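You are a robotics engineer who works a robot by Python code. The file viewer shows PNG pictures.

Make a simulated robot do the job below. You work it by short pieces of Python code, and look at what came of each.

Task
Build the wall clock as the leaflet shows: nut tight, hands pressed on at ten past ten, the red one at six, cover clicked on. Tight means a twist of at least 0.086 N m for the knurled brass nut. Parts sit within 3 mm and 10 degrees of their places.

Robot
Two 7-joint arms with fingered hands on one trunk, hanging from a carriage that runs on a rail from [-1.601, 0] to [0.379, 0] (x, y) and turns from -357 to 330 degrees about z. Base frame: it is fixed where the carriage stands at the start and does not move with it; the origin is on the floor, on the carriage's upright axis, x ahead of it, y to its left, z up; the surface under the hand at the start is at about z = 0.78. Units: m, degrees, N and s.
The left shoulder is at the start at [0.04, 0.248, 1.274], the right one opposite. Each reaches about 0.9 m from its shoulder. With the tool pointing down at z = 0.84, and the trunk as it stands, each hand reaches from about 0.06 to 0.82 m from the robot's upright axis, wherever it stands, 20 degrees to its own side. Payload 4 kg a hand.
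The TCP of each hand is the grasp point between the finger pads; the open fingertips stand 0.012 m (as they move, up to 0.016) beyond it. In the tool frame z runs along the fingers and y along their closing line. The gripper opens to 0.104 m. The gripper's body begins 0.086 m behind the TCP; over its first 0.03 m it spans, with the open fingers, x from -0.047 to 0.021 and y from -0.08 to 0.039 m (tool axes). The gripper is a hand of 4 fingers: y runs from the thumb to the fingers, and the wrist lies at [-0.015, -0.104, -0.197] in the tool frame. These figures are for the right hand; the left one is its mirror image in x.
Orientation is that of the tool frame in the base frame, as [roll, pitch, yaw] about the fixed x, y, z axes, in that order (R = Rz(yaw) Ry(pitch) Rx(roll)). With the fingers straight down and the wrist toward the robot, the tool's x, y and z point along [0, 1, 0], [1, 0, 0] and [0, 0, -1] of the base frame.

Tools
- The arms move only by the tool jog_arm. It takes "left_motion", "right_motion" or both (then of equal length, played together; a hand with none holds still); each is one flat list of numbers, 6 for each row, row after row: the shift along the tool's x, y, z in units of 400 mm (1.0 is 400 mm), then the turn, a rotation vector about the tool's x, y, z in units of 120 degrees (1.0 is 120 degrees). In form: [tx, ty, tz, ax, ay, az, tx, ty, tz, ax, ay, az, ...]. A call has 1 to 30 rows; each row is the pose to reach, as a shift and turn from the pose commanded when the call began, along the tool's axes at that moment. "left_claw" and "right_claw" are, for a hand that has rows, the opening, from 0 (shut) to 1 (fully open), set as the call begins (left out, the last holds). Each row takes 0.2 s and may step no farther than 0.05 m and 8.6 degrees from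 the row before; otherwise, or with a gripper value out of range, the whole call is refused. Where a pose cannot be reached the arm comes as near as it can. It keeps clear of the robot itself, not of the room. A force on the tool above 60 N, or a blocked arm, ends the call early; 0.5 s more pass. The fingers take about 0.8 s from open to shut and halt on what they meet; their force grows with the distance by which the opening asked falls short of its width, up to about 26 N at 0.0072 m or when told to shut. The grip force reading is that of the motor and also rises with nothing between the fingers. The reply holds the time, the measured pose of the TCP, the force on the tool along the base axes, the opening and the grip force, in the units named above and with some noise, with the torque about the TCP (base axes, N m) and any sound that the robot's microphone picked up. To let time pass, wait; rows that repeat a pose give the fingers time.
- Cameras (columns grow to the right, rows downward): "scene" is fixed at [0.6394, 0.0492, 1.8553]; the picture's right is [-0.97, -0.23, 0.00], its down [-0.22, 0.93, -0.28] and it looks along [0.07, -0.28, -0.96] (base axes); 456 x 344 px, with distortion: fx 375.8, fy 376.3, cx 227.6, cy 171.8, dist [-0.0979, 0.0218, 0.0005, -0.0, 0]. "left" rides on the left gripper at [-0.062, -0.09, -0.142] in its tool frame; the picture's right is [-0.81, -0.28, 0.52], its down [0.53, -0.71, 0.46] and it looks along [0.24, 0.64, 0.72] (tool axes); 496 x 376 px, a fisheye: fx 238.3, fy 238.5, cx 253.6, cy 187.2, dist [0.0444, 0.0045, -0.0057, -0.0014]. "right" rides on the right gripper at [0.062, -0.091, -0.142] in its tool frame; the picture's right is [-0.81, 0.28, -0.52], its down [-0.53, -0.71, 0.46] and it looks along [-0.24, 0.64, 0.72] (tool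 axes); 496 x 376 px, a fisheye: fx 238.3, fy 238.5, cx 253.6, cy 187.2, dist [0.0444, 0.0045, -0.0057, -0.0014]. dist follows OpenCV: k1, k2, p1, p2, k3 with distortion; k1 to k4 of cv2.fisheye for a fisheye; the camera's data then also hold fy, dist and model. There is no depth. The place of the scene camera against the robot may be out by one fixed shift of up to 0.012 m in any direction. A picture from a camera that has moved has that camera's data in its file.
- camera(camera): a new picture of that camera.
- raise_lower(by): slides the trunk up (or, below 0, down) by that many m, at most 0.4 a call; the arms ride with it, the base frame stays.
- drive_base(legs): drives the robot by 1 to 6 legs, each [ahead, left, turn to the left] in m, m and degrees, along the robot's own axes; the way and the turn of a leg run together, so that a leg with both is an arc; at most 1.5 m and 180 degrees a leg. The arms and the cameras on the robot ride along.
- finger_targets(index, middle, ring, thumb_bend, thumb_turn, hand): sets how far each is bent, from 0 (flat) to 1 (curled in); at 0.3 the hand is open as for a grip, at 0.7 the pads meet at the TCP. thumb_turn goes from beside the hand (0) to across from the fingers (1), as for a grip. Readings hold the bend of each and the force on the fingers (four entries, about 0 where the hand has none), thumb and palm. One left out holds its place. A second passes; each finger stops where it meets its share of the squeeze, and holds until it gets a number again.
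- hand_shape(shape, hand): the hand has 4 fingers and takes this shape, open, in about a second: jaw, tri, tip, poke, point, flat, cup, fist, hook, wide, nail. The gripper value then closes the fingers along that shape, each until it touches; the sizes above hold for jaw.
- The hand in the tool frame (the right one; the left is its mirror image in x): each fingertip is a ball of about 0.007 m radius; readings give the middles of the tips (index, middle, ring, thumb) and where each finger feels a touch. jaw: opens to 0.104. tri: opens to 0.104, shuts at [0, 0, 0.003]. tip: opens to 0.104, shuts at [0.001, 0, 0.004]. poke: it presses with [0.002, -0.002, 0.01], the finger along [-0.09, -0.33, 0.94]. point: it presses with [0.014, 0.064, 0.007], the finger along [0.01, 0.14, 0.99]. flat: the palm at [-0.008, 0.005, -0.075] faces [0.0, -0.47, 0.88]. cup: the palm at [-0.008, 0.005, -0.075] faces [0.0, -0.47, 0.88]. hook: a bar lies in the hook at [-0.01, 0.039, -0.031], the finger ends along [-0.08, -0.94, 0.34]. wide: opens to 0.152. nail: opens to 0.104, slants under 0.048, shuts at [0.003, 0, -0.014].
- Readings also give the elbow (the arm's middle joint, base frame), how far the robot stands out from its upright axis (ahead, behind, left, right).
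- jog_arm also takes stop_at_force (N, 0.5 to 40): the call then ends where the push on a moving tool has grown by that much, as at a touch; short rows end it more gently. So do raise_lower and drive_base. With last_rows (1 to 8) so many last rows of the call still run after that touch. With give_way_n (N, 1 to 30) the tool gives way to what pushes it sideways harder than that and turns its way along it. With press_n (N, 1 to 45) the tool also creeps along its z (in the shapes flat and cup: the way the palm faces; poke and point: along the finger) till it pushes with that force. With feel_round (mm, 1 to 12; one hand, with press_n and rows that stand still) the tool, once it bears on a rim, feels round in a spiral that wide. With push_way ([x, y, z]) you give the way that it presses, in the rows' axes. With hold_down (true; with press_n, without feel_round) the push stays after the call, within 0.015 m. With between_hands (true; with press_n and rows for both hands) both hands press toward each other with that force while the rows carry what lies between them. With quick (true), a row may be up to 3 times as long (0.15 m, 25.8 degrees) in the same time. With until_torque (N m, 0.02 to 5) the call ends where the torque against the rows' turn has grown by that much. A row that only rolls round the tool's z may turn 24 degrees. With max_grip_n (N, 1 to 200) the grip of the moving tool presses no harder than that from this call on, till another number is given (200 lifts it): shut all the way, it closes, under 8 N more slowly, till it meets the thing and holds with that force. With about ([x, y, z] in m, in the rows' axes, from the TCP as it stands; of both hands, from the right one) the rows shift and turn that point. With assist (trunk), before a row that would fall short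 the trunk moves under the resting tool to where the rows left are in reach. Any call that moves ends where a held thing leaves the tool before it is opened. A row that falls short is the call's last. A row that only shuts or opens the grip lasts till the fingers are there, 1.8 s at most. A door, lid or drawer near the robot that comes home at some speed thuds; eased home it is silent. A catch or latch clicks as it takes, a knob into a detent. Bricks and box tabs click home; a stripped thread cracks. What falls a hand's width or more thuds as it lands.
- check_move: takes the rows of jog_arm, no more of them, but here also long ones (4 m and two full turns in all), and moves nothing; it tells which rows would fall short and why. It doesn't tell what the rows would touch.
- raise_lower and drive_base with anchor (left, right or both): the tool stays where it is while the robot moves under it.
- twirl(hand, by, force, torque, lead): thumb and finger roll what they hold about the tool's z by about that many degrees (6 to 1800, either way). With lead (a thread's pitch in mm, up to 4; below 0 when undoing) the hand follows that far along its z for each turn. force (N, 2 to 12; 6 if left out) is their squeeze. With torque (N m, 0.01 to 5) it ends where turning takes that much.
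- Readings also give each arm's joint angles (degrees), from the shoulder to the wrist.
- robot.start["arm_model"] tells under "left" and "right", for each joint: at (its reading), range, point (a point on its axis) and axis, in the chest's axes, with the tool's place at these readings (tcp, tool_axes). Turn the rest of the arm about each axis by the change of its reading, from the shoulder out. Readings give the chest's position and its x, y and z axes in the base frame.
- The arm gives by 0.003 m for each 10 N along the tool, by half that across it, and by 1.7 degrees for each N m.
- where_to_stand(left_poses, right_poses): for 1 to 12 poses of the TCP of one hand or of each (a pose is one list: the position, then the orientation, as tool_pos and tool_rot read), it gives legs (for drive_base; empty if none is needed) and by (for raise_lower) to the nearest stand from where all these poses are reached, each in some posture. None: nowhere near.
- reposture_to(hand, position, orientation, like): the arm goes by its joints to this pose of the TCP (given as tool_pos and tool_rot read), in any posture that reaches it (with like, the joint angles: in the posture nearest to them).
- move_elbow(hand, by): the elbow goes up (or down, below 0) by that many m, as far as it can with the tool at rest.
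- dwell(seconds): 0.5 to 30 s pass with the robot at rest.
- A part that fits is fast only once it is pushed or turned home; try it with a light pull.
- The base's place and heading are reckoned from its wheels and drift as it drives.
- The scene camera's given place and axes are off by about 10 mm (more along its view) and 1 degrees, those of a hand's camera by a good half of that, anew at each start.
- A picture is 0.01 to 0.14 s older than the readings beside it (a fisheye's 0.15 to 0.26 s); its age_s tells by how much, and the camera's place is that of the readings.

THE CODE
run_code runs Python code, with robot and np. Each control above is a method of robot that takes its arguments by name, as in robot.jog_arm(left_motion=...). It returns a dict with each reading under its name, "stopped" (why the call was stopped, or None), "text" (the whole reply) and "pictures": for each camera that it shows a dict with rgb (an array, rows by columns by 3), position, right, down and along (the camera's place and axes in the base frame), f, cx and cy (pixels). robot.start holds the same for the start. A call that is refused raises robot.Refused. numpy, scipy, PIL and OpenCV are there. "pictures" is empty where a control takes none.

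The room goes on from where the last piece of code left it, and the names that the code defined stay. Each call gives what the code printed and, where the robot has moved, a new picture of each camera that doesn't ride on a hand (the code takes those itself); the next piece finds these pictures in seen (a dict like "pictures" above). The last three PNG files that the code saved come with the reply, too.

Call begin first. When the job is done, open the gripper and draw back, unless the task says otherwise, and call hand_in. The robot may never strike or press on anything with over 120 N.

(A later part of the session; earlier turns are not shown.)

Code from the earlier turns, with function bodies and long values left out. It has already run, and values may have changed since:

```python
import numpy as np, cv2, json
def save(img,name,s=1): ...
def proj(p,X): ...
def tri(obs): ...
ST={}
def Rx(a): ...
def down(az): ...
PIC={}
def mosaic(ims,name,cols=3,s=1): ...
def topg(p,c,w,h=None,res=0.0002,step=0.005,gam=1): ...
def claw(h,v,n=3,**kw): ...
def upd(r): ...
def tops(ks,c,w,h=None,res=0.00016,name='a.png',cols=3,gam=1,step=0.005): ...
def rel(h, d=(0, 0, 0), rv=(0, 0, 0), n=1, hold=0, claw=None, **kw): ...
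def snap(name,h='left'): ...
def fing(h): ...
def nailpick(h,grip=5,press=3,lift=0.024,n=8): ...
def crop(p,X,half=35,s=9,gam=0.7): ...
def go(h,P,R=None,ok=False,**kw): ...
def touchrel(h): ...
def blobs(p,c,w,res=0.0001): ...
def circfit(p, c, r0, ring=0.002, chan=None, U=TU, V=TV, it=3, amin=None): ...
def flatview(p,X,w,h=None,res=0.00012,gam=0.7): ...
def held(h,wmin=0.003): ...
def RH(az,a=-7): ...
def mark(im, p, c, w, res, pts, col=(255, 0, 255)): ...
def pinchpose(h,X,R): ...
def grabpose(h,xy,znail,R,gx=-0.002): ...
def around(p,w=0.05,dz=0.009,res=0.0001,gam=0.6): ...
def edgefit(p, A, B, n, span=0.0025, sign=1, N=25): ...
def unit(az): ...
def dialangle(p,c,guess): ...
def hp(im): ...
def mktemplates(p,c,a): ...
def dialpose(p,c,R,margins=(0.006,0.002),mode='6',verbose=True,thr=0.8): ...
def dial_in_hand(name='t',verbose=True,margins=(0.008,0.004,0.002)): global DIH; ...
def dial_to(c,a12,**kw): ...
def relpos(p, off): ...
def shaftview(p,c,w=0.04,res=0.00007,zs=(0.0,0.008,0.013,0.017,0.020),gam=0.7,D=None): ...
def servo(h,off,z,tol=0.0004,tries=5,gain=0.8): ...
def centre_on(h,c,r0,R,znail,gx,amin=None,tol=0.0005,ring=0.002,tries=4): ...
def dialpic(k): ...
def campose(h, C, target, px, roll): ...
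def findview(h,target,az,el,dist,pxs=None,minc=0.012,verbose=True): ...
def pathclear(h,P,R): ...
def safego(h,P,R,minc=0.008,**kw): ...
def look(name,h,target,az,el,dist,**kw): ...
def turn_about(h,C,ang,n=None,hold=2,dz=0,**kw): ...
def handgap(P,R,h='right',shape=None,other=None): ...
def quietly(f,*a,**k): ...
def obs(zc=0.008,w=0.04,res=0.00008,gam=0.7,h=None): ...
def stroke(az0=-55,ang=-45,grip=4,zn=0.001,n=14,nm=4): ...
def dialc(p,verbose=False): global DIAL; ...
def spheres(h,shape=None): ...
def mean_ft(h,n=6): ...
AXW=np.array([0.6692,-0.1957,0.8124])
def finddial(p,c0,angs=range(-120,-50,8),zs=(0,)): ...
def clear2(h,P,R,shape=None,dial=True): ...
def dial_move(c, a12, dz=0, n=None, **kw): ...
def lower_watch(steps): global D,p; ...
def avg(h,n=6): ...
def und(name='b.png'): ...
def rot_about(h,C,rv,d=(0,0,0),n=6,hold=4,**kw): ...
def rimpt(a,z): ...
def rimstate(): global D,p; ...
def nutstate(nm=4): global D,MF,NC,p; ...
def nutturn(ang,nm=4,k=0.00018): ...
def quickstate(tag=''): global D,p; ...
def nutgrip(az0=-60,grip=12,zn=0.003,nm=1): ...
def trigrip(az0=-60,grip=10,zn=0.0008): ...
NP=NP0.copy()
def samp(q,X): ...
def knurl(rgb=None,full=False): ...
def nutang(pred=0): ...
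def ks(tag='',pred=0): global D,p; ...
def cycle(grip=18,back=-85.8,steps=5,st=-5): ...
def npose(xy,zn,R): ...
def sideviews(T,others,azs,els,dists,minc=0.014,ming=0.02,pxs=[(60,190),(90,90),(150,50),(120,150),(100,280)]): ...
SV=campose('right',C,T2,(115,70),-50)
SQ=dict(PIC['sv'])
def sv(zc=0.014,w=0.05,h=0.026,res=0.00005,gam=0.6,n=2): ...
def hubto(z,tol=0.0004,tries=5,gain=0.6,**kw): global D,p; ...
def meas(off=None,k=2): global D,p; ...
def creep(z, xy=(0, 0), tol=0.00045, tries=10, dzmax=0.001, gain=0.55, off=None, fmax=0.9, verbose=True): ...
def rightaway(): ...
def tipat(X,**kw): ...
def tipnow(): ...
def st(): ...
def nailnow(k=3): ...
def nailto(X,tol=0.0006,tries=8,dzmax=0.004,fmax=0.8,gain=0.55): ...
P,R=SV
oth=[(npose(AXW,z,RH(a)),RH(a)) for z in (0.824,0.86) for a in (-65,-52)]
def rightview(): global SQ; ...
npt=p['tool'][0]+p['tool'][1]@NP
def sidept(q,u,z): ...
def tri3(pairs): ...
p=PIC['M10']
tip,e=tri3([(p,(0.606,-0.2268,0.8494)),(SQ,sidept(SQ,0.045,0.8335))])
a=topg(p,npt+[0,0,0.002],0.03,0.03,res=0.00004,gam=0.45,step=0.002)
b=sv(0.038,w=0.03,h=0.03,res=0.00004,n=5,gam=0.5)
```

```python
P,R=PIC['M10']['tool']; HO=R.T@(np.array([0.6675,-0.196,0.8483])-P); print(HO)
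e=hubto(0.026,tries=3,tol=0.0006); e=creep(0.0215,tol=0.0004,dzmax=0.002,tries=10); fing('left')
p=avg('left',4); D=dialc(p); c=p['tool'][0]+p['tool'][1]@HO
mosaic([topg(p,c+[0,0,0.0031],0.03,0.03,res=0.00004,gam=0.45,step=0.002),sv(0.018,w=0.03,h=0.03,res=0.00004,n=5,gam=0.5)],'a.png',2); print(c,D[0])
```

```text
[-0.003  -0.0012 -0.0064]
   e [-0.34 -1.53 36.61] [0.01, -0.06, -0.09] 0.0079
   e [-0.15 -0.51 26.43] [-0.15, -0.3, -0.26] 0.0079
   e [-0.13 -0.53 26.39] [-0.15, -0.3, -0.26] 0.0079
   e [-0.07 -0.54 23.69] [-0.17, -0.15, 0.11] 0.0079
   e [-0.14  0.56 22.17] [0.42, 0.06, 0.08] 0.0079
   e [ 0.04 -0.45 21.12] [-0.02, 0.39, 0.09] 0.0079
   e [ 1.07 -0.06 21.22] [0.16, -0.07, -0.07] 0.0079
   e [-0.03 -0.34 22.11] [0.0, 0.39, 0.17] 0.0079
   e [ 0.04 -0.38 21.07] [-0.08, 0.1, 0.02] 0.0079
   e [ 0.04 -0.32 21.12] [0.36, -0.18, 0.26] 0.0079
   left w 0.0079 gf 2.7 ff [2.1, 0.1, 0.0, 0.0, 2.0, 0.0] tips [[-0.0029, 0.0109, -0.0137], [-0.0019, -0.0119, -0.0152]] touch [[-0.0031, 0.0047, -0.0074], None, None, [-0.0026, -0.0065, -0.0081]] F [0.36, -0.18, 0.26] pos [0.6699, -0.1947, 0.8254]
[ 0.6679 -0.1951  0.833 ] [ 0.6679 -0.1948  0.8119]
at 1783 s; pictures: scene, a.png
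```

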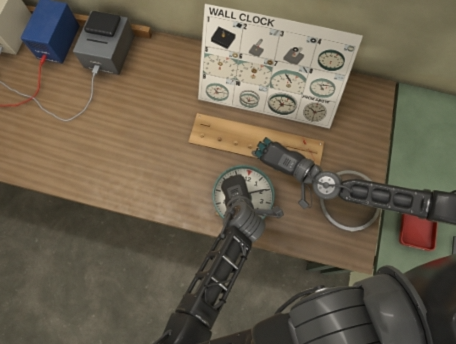

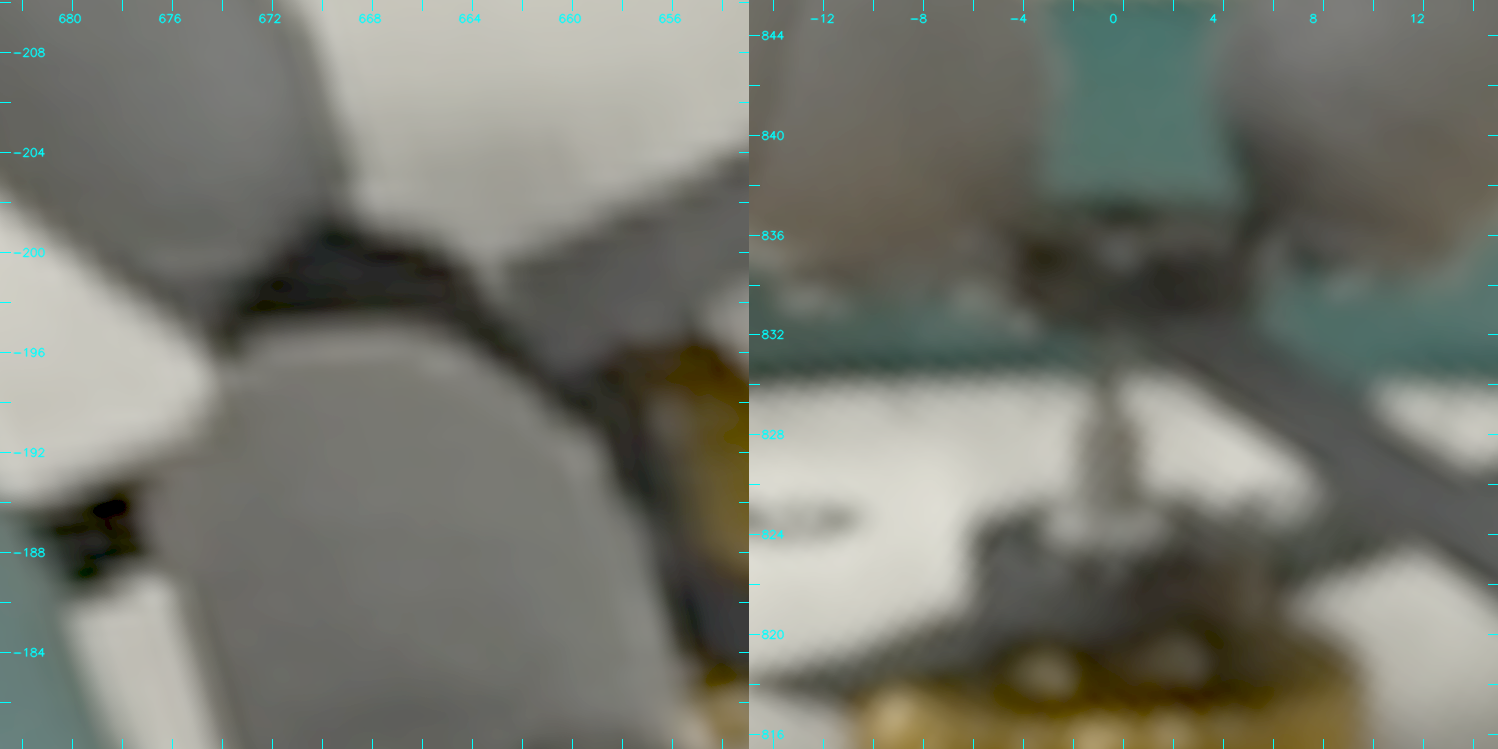

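```python
ims=[]
e=creep(0.018,tol=0.00045,dzmax=0.001,tries=8,gain=0.4); ims.append(sv(0.017,w=0.04,h=0.018,res=0.00004,gam=0.5))
if ST['left_mean force'][2]<0.8 and ST['left_grip_width']>0.004:
    e=creep(0.0155,tol=0.00045,dzmax=0.0008,tries=6,gain=0.4,fmax=0.6); ims.append(sv(0.017,w=0.04,h=0.018,res=0.00004,gam=0.5))
fing('left'); mosaic(ims,'a.png',1)
```

```text
e [ 0.04 -0.32 21.12] [0.36, -0.18, 0.26] 0.0079
   e [-0.23  0.75 20.02] [0.09, -0.15, -0.07] 0.0079
   e [ 0.28  0.36 21.09] [0.03, 0.0, -0.17] 0.0079
   e [ 0.27  0.34 18.85] [0.11, -0.07, -0.31] 0.0079
   e [ 0.32  0.41 18.8 ] [-0.09, 0.05, -0.24] 0.0079
   e [-0.9   0.03 17.63] [-0.36, 0.17, -0.43] 0.0079
   e [-0.88  0.09 17.65] [0.08, -0.08, -0.09] 0.0079
   e [ 0.06  0.37 18.81] [0.04, 0.02, 0.16] 0.0079
   e [ 0.16 -0.53 17.61] [-0.41, 0.36, 0.15] 0.0079
   e [ 0.2  -0.56 16.86] [-0.09, 0.47, 0.93] 0.0081
   touch
   left w 0.0081 gf 3.0 ff [2.2, 0.1, 0.0, 0.1, 2.5, 0.1] tips [[-0.0029, 0.0109, -0.0137], [-0.0019, -0.0119, -0.0152]] touch [[-0.0028, 0.0052, -0.008], None, None, [-0.0023, -0.0077, -0.0079]] F [-0.09, 0.47, 0.93] pos [0.6705, -0.1954, 0.8227]
at 1795 s; pictures: scene, a.png
```

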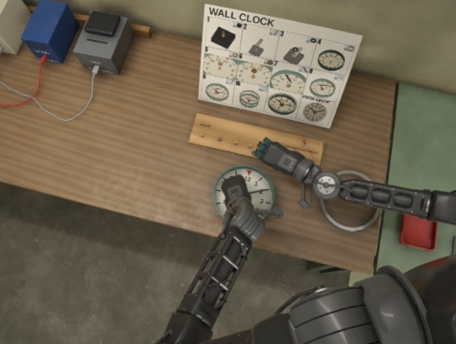

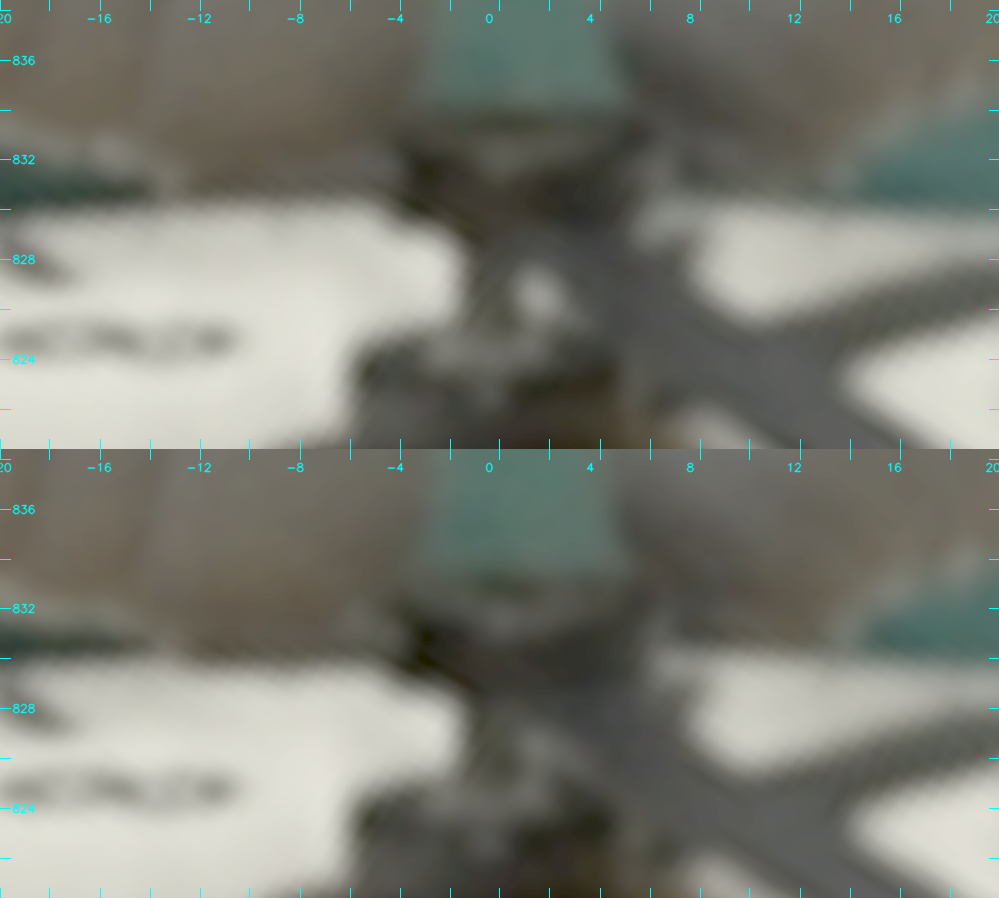

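```python
ims=[]
for i in range(4):
    e=meas(); d=np.array([0,0.0001])-e[:2]
    r=rel('left',(0.4*d[0],0.5*d[1],-0.0002),n=3,hold=4); e=meas(); print((e*1000).round(2),r['left_mean force'],r['left_grip_width'],r['stopped'])
    ims.append(sv(0.017,w=0.04,h=0.014,res=0.00004,gam=0.5))
    if r['stopped'] or r['left_mean force'][2]>2 or (e[2]<0.0163 and r['left_mean force'][2]<0.4): break
fing('left'); mosaic(ims,'a.png',1)
```

```text
[ 0.22 -0.56 16.83] [0.29, 0.17, 0.62] 0.0081 None
[ 0.2  -0.51 16.93] [0.14, 0.0, 1.31] 0.0081 None
[ 0.34  0.22 16.61] [-0.07, -0.55, 1.64] 0.0082 None
[ 0.37  0.14 16.6 ] [0.45, -0.32, 1.97] 0.0078 None
   left w 0.0078 gf 3.9 ff [3.5, 0.1, 0.1, 0.0, 3.0, 0.0] tips [[-0.0029, 0.0109, -0.0137], [-0.0021, -0.0116, -0.0157]] touch [[-0.0027, 0.0047, -0.009], None, None, [-0.0028, -0.0065, -0.008]] F [0.45, -0.32, 1.97] pos [0.67, -0.1945, 0.8226]
at 1801 s; pictures: scene, a.png
```

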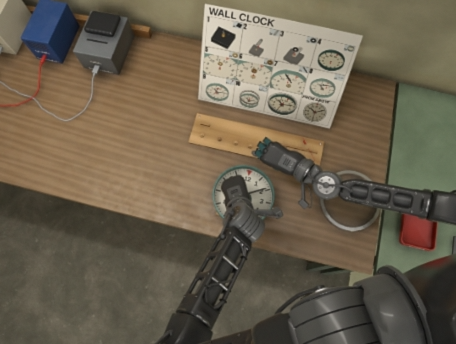

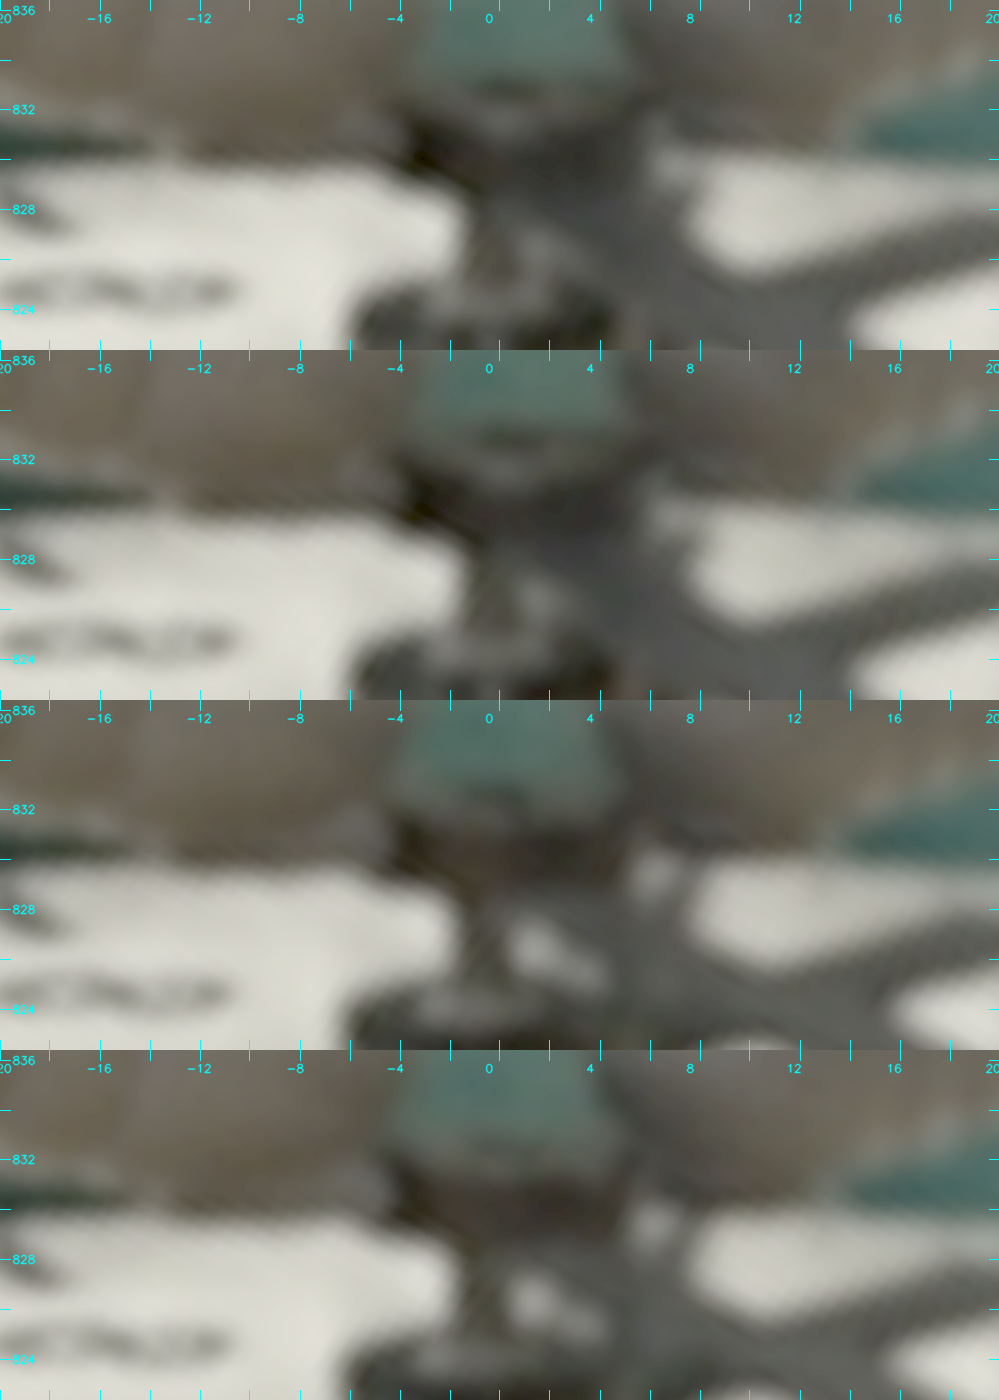

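```python
ims=[]
for i,d in enumerate([(-0.0004,-0.0001,0.0004),(-0.0004,0,0),(-0.0003,0,0)]):
    r=rel('left',d,n=3,hold=4); e=meas(); print((e*1000).round(2),r['left_mean force'],r['left_grip_width'],r['stopped'])
    ims.append(sv(0.017,w=0.04,h=0.014,res=0.00004,gam=0.5))
    if r['stopped'] or e[0]<-0.0001: break
fing('left'); mosaic(ims,'a.png',1)
```

```text
[ 0.18 -0.1  16.59] [1.08, 0.18, 2.62] 0.0078 None
[-0.59  0.57 16.65] [0.97, -0.34, -0.09] 0.007 None
   left w 0.007 gf 3.1 ff [2.6, 0.1, 0.0, 0.0, 1.9, 0.0] tips [[-0.0029, 0.0109, -0.0137], [-0.0038, -0.0116, -0.015]] touch [[-0.002, 0.0049, -0.0093], None, None, [-0.0031, -0.0065, -0.0087]] F [0.97, -0.34, -0.09] pos [0.6702, -0.1942, 0.822]
at 1804 s; pictures: scene, a.png
```

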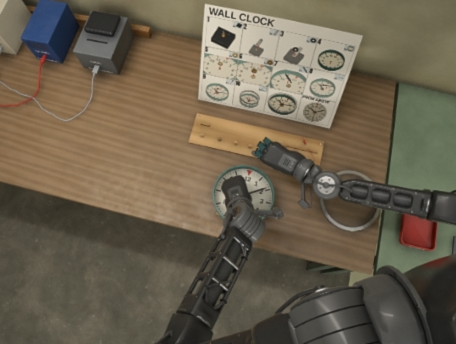

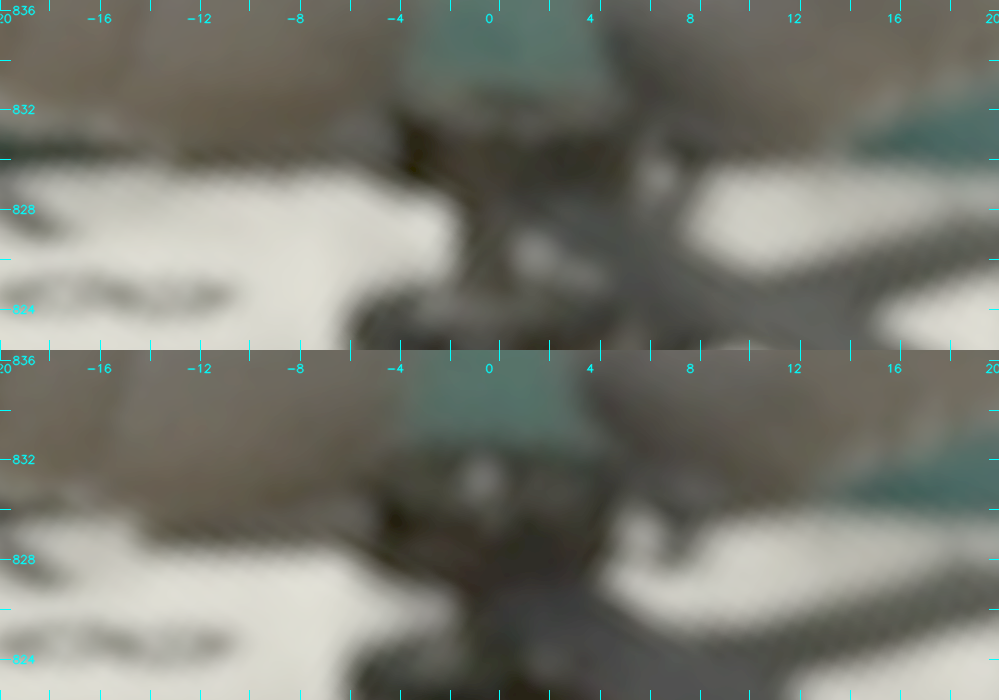

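```python
ims=[]
for i in range(4):
    F=np.array(ST['left_mean force']); d=np.clip(F[:2]*0.0003,-0.0004,0.0004)
    r=rel('left',(d[0],d[1],-0.0009),n=3,hold=4); e=meas(); print((e*1000).round(2),r['left_mean force'],r['left_grip_width'],r['stopped'])
    ims.append(sv(0.015,w=0.05,h=0.016,res=0.00005,gam=0.5))
    if r['stopped'] or r['left_mean force'][2]>1.5: break
fing('left'); mosaic(ims,'a.png',1)
p=avg('left',3); D=dialc(p,True); save(topg(p,D[0]+[0,0,0.014]+0.025*unit(209),0.11,0.08,res=0.00012,gam=0.7),'b.png')
```

```text
[-0.2   0.53 15.24] [0.36, 0.09, -0.19] 0.0069 None
[-0.14  0.53 14.  ] [-0.24, -0.24, 0.04] 0.0069 None
[-0.2   0.71 13.43] [0.27, -0.88, 0.32] 0.0069 None
   >> [t=1810.4] heard: snap
[-0.11  0.35 13.06] [-0.12, 0.32, 2.17] 0.007 None
   left w 0.007 gf 3.7 ff [3.5, 0.0, 0.0, 0.1, 3.1, 0.0] tips [[-0.0029, 0.0109, -0.0137], [-0.0033, -0.0126, -0.0143]] touch [[-0.0023, 0.0051, -0.0083], None, None, [-0.0012, -0.0068, -0.0075]] F [-0.12, 0.32, 2.17] pos [0.6706, -0.1949, 0.8177]
dial n 14 rms 0.17 c [ 0.6684 -0.1947  0.8115] az12 -90.6 normal tilt(deg) [0. 0.]
at 1810 s; pictures: scene, a.png, b.png
```

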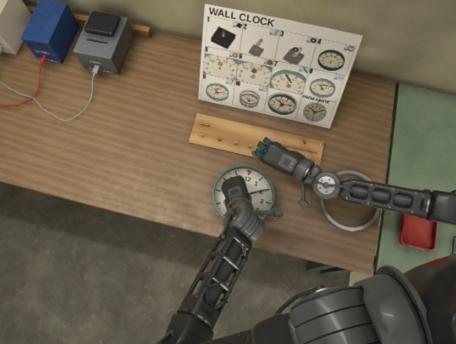

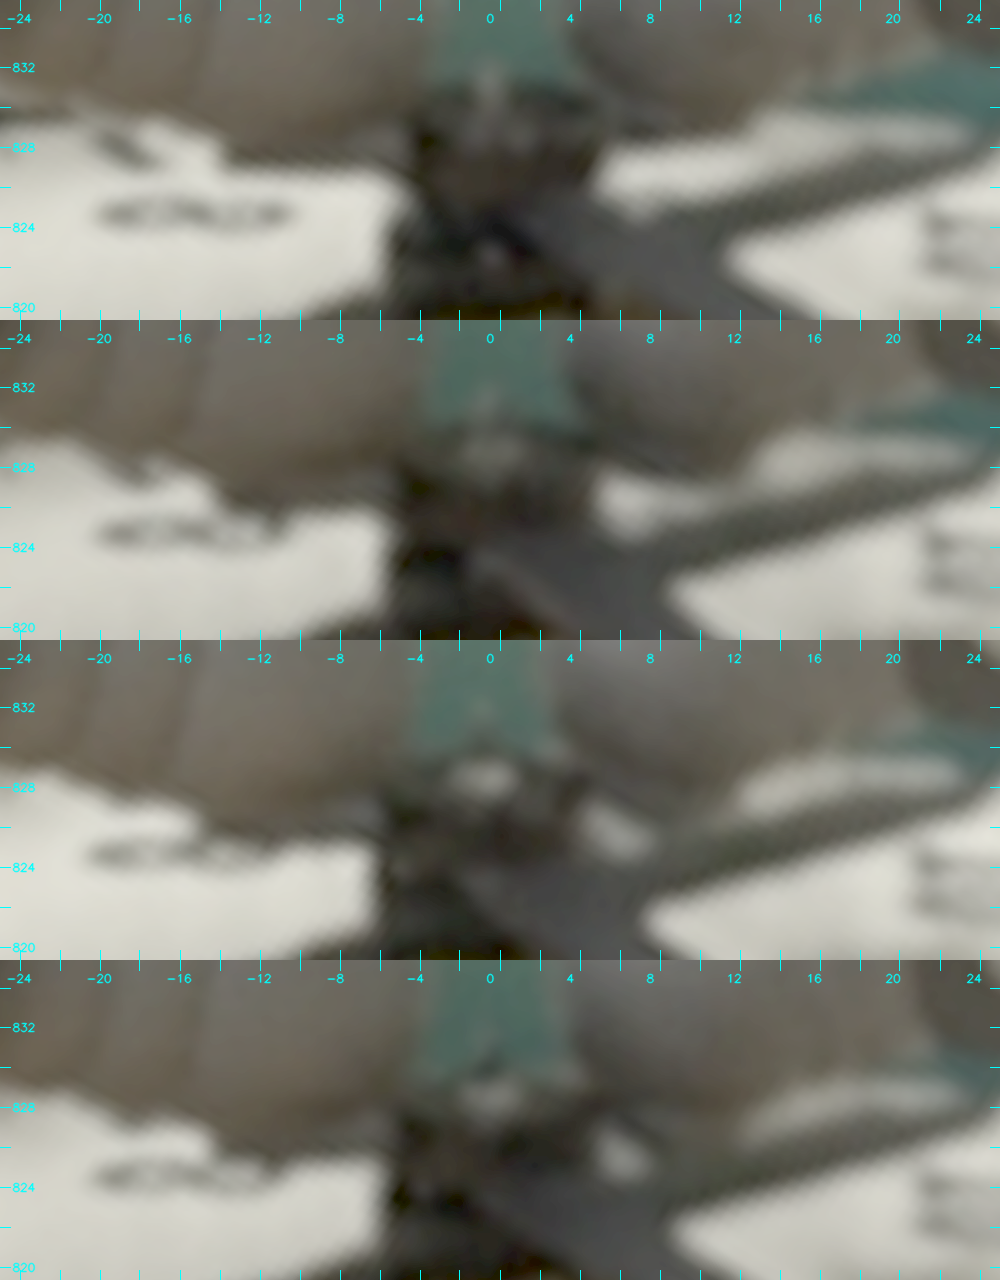

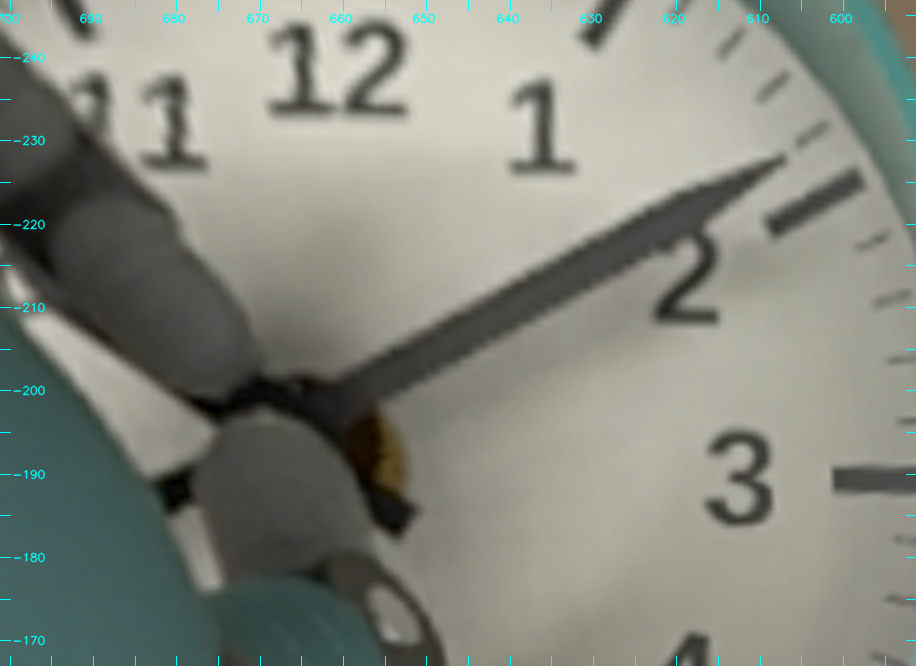

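```python
r=claw('left',0.14,5); r=rel('left',(0,0,0.005),n=3,hold=1); r=rel('left',(0,0,0.03),n=3,hold=1); r=rel('left',(0.02,0.01,0),n=2,hold=3)
p=avg('left',4); D=dialc(p,True); save(topg(p,D[0]+[0,0,0.0128],0.17,0.13,res=0.00018,gam=0.7,step=0.01),'b.png')
save(sv(0.01,w=0.09,h=0.04,res=0.00008,gam=0.6,n=4),'a.png')
```

```text
dial n 15 rms 0.11 c [ 0.6675 -0.194   0.8123] az12 -90.6 normal tilt(deg) [0. 0.]
at 1815 s; pictures: scene, b.png, a.png
```

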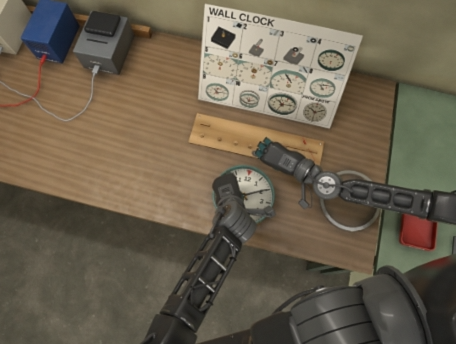

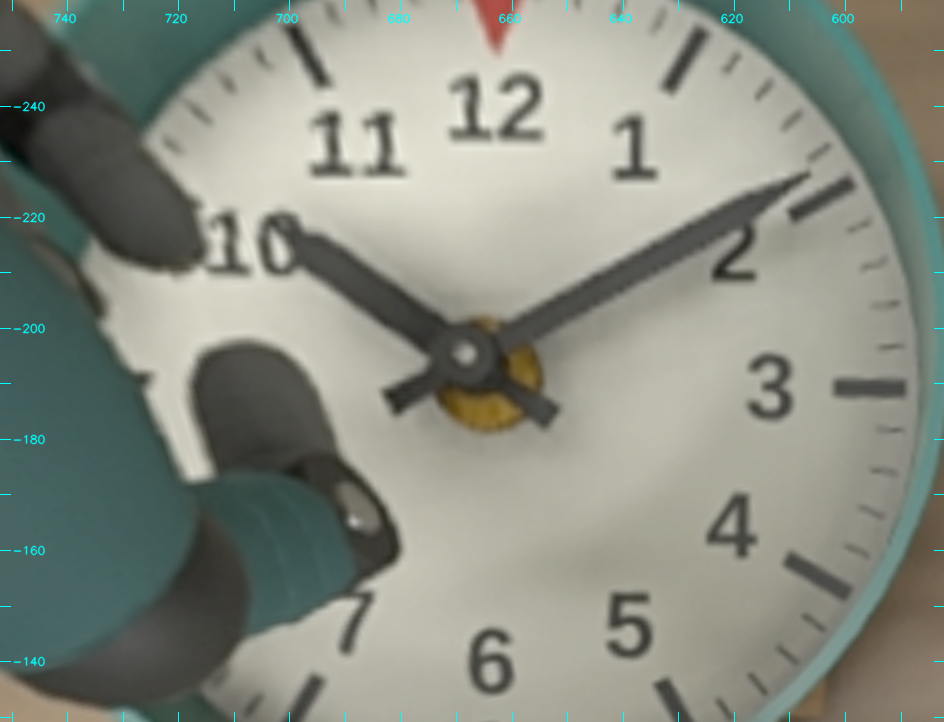

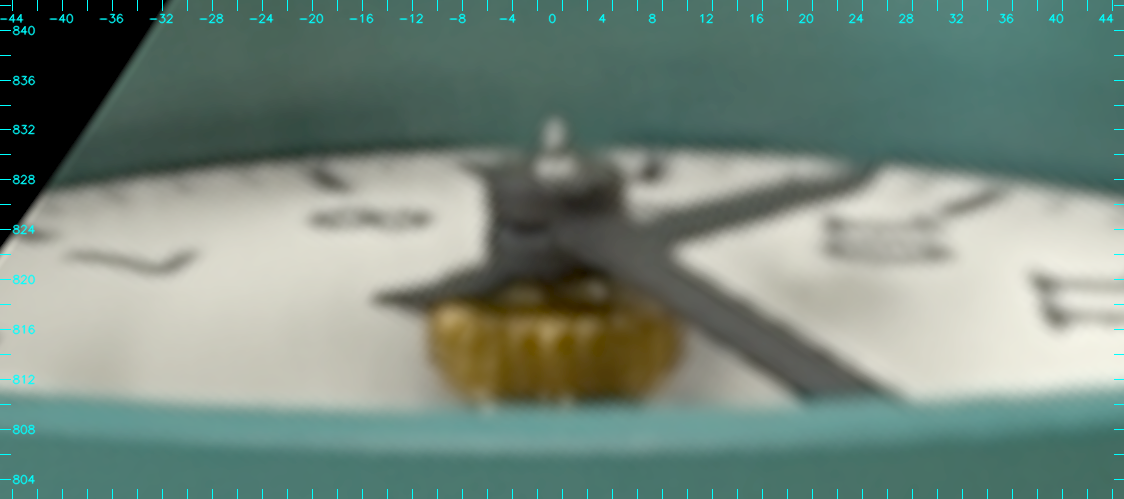

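```python
rightaway()
R=RH(-51); SC=np.array([0.5255,-0.406,0.794]); S0=SC+0.0135*unit(39)
go('left',(0.66,-0.22,0.89),R,quiet=True,claw=0.02); go('left',npose(S0,0.88,R),R,quiet=True)
print(clear2('left',npose(S0,0.7965,R),R),handgap(npose(S0,0.7965,R),R,h='left'),ST['left_joint angles'])
go('left',npose(S0,0.812,R),R,quiet=True,step=0.015); upd(robot.dwell(seconds=0.5))
p=avg('left',4); PIC['S2']=p; print(p['tool'][0]+p['tool'][1]@NP,S0)
tops(['S2','M1','M6','M3'],(0.52,-0.40,0.794),0.06,0.06,res=0.0001,cols=2,gam=0.7)
```

```text
CHECK: left hand would fall short: row 8 (row 8: the arm would meet the other arm; short by 0.012 m and 0.0 degrees; the last pose is in reach with the trunk moved by -0.05 m; with assist the robot looks for a place from which the rows are in reach)
left fingertips at the last pose, as now bent (base frame): [[0.541, -0.406, 0.885], [0.547, -0.385, 0.918], [0.558, -0.372, 0.924], [0.529, -0.389, 0.887]]
Traceback (most recent call last):
  File "code207", line 4, in <module>
    go('left',(0.66,-0.22,0.89),R,quiet=True,claw=0.02); go('left',npose(S0,0.88,R),R,quiet=True)
                                                         ~~^^^^^^^^^^^^^^^^^^^^^^^^^^^^^^^^^^^^^^
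  File "code45", line 4, in go
    r=_go(h,P,R,**kw)
  File "code6", line 12, in go
    print('CHECK:',t); raise RuntimeError('reach')
                       ^^^^^^^^^^^^^^^^^^^^^^^^^^^
RuntimeError: reach
at 1820 s; pictures: scene
```

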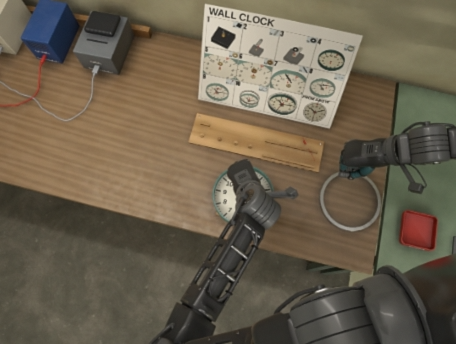

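```python
go('right',(0.27,-0.36,0.98),down(-30),quiet=True); print(ST['right_joint angles'],ST['right_elbow'])
R=RH(-51); go('left',npose(S0,0.88,R),R,quiet=True)
print(clear2('left',npose(S0,0.7965,R),R),handgap(npose(S0,0.7965,R),R,h='left'),ST['left_joint angles'])
go('left',npose(S0,0.812,R),R,quiet=True,step=0.015); upd(robot.dwell(seconds=0.5))
p=avg('left',4); PIC['S2']=p; print(p['tool'][0]+p['tool'][1]@NP,S0)
tops(['S2','M1','M6','M3'],(0.52,-0.40,0.794),0.06,0.06,res=0.0001,cols=2,gam=0.7)
```

```text
[24.3, 71.1, -68.4, 141.4, 17.6, -52.7, 50.0] [-0.166, -0.3452, 1.2583]
(0.015, 0.095, 0.041) 0.125 [9.7, 16.5, -45.3, 99.9, -10.7, -70.5, 63.8]
[ 0.5341 -0.397   0.8126] [ 0.536  -0.3975  0.794 ]
at 1825 s; pictures: scene, a.png
```

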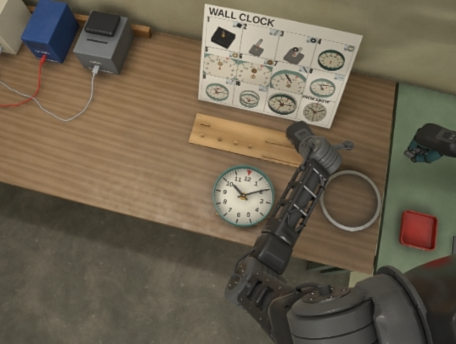

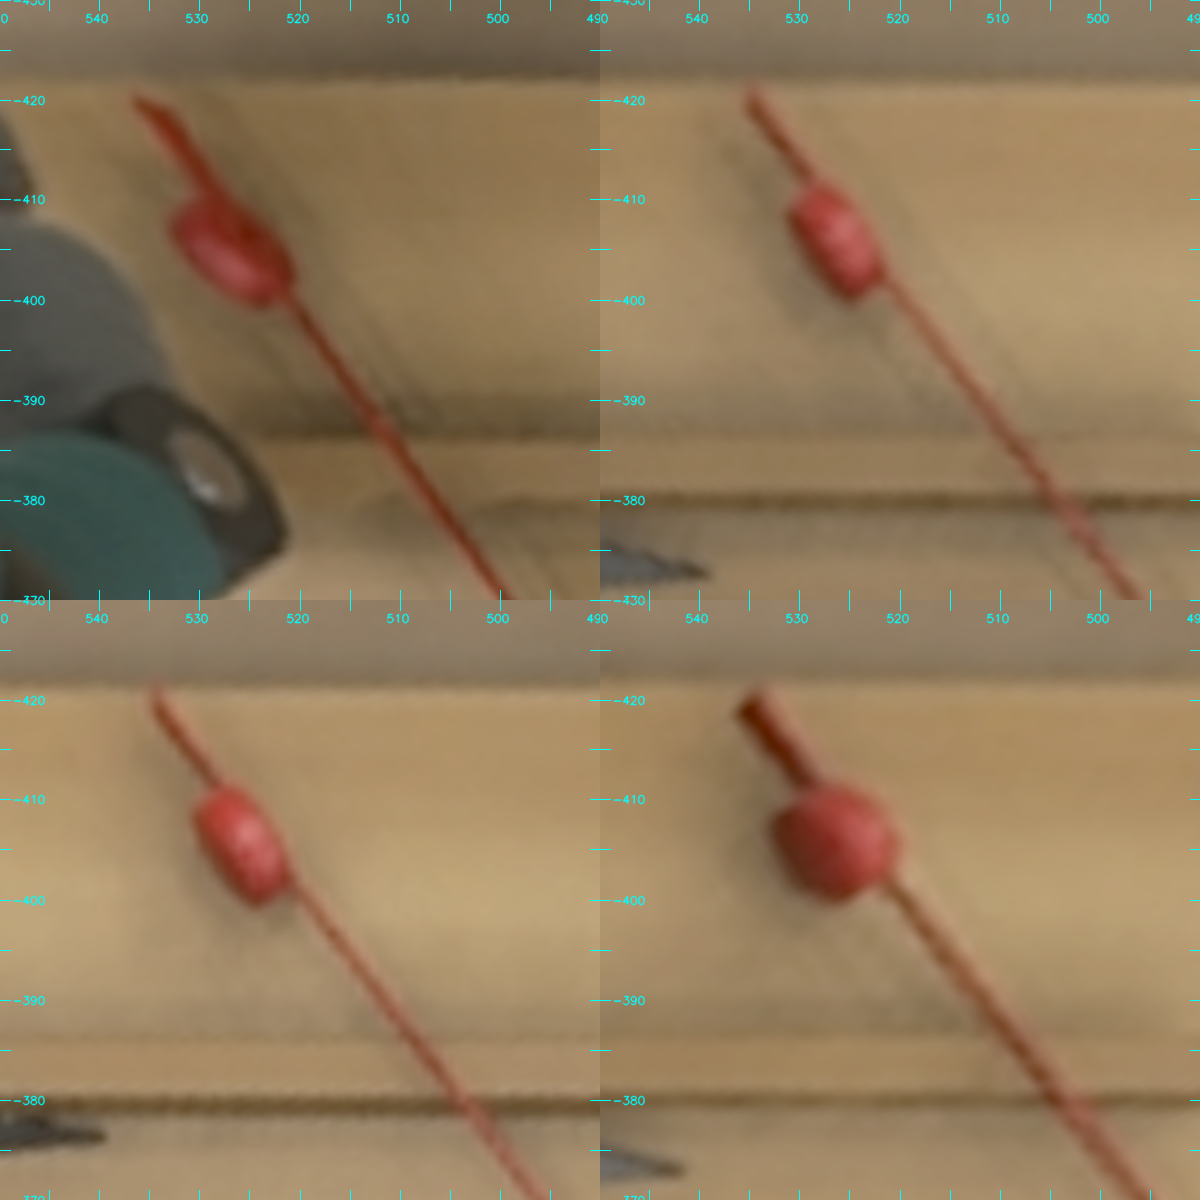

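```python
SC=np.array([0.5265,-0.405,0.794]); S0=SC+0.0115*unit(37)
nailto((S0[0],S0[1],0.7968),tol=0.0012,dzmax=0.008); ims=[]
for i in range(4):
    r=rel('left',-0.0027*unit(37),n=5,hold=3); p=snap('t'); t=p['tool'][0]+p['tool'][1]@NP; print(t,(t-SC)@unit(37),r['left_mean force'])
    ims.append(topg(p,(0.52,-0.40,0.792),0.06,0.06,res=0.00012,gam=0.7))
    if np.linalg.norm(r['left_mean force'])>2: break
mosaic(ims,'a.png',2)
```

```text
[ 0.5341 -0.397   0.8126] [0.05, 0.09, 0.33]
   [ 0.5363 -0.3981  0.8047] [-0.17, -0.02, 0.03]
   [ 0.5373 -0.3984  0.7972] [0.08, -0.08, 0.02]
   [ 0.5369 -0.3981  0.7966] [0.12, 0.19, 0.27]
   [ 0.5362 -0.399   0.7958] [0.02, -0.15, -0.11]
   [ 0.5359 -0.3976  0.7974] [-0.02, -0.02, -0.2]
   [ 0.5358 -0.3987  0.7975] [0.2, 0.11, 0.01]
   [ 0.5351 -0.3975  0.7963] [-0.16, 0.24, -0.06]
[ 0.5329 -0.399   0.7958] 0.008714466508029081 [0.04, 0.23, -0.15]
[ 0.5312 -0.4021  0.7971] 0.0054702324107816945 [0.07, 0.14, -0.22]
[ 0.5287 -0.402   0.7976] 0.00356731501253492 [-0.16, -0.06, 0.05]
[ 0.5262 -0.4041  0.7976] 0.00031599220591620246 [-0.01, 0.11, -0.15]
at 1844 s; pictures: scene, a.png
```

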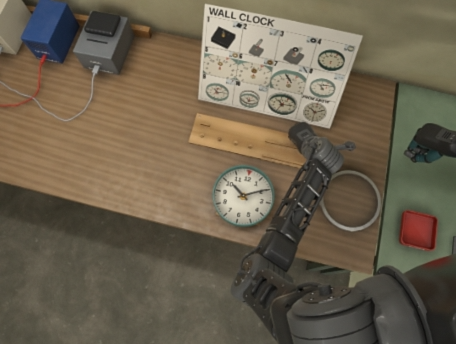

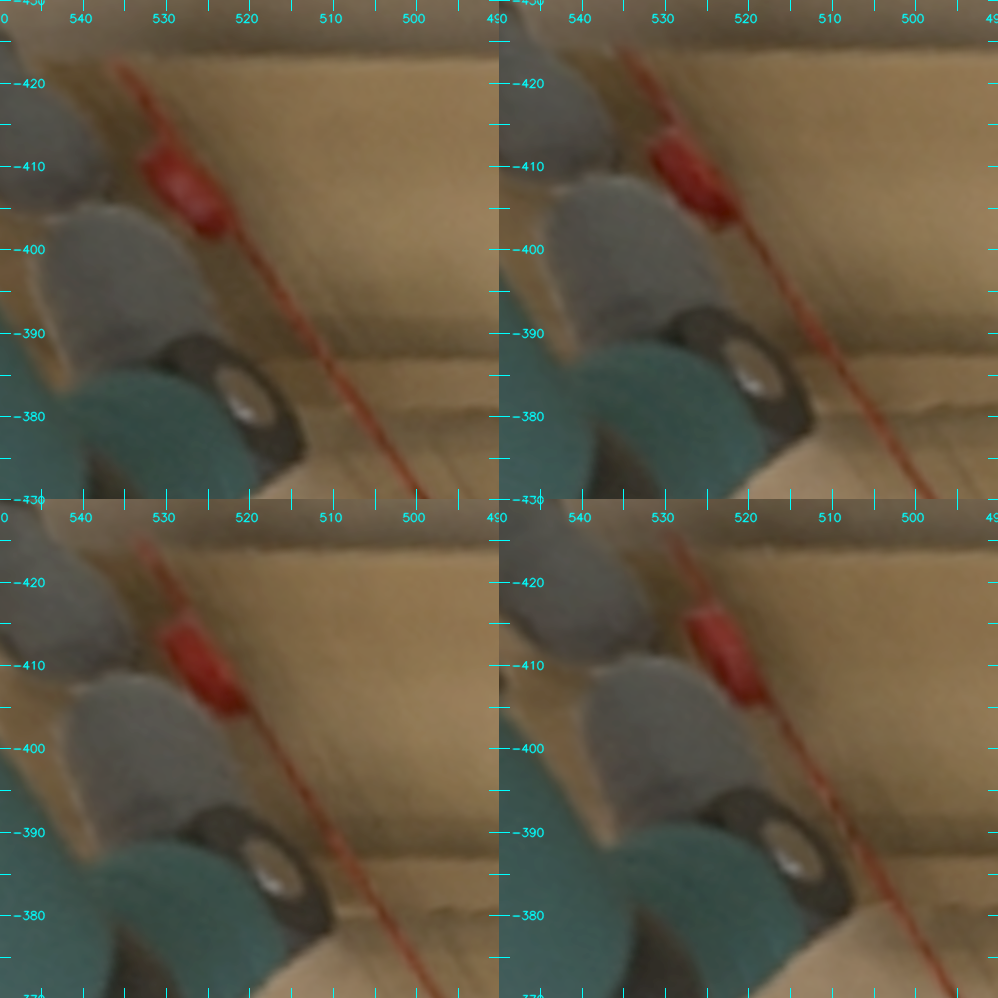

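```python
r=rel('left',0.008*unit(37),n=6,hold=1); r=rel('left',(0,0,0.015),n=3,hold=3,claw=0.125)
PIC['S3']=avg('left',4)
r=rel('left',0.03*unit(37)+[0,0,0.01],n=3,hold=3); PIC['S4']=avg('left',4)
tops(['S3','S4'],(0.515,-0.395,0.794),0.08,0.08,res=0.0001,cols=2,gam=0.7)
```

```text
at 1848 s; pictures: scene, a.png
```

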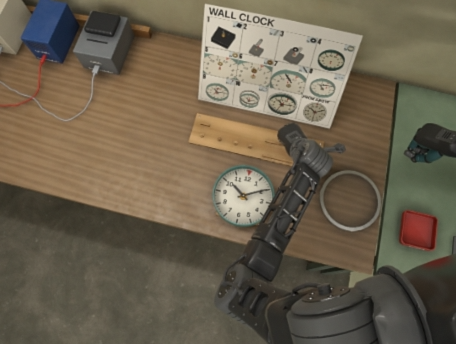

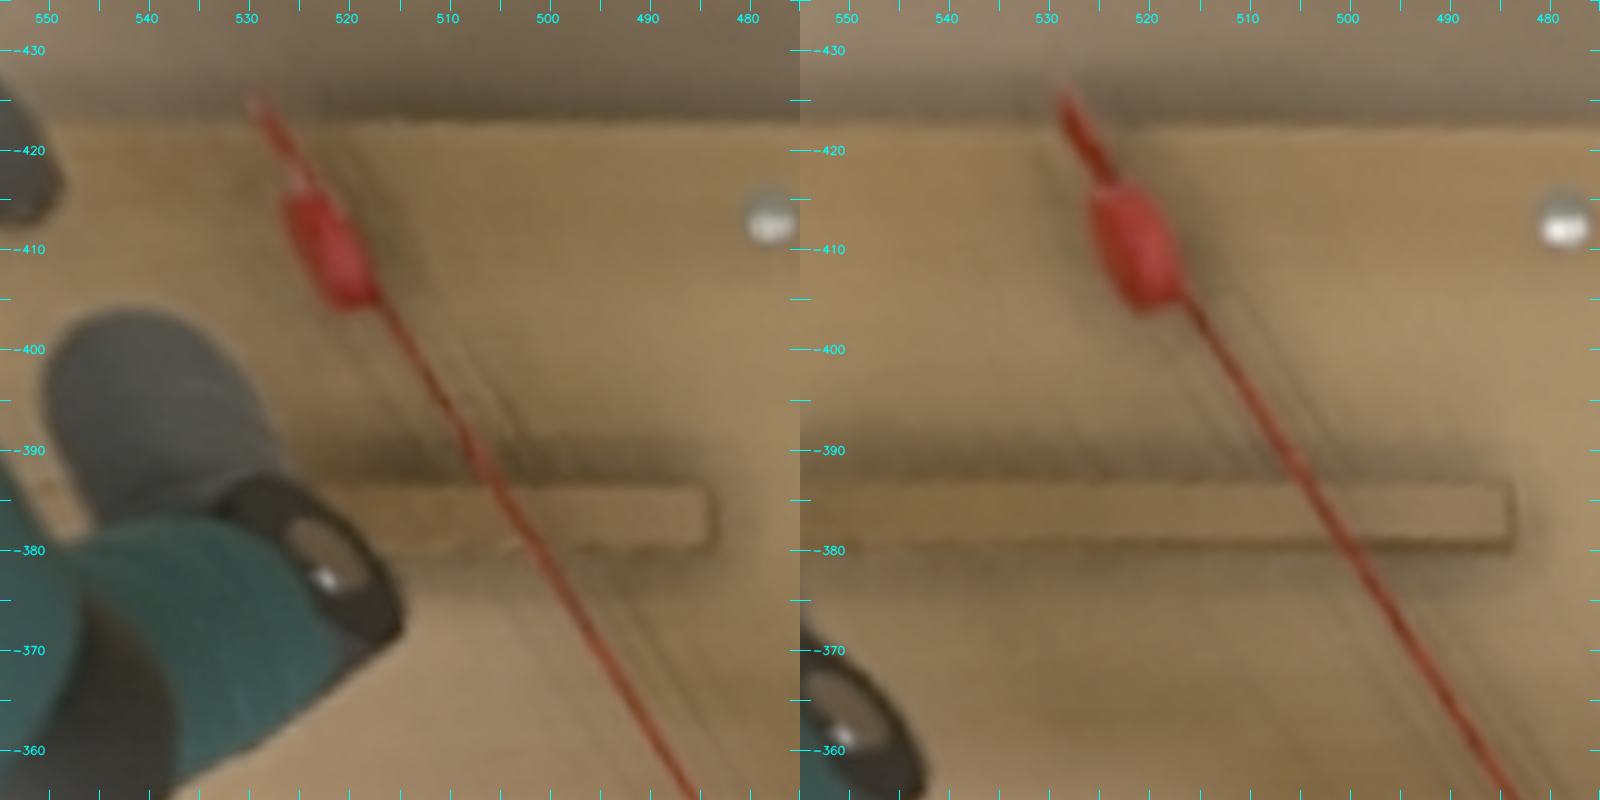

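```python
R=RH(-57.5,-20)@Rx(5); G=np.array([0.5203,-0.4108,0.792])+0.0053*unit(32.5); print(G,clear2('left',npose(G,0.792,R),R))
go('left',npose(G,0.83,R),R,quiet=True,claw=0.115); go('left',npose(G,0.808,R),R,quiet=True,step=0.01); upd(robot.dwell(seconds=0.5))
nailto((G[0],G[1],0.803),tol=0.0007,dzmax=0.004); fing('left')
p=avg('left',3); a=topg(p,(0.52,-0.405,0.794),0.05,0.05,res=0.00007,gam=0.6); print(p['tool'][0]+p['tool'][1]@NP); save(a,'a.png')
```

```text
[ 0.5248 -0.408   0.792 ] (0.008, 0.083, 0.025)
   [ 0.5225 -0.4078  0.8081] [0.13, 0.12, 0.4]
   [ 0.5243 -0.4083  0.8087] [-0.17, -0.12, 0.03]
   [ 0.5244 -0.4083  0.8058] [0.09, -0.09, 0.41]
   [ 0.5235 -0.407   0.8042] [0.29, 0.22, 0.0]
   [ 0.5253 -0.4082  0.8039] [0.06, -0.04, -0.21]
   [ 0.5254 -0.4084  0.8031] [-0.06, 0.18, -0.1]
   [ 0.5255 -0.4078  0.8029] [-0.04, 0.04, 0.46]
   [ 0.5249 -0.4073  0.8022] [-0.11, 0.25, -0.18]
   left w 0.0127 gf 0.0 ff [0.0, 0.1, 0.0, 0.0, 0.1, 0.1] tips [[-0.0029, 0.0128, -0.0149], [-0.0031, -0.0138, -0.0146]] touch None F [0.0, 0.29, 0.03] pos [0.5238, -0.4074, 0.7959]
[ 0.5242 -0.4073  0.8035]
at 1863 s; pictures: scene, a.png
```

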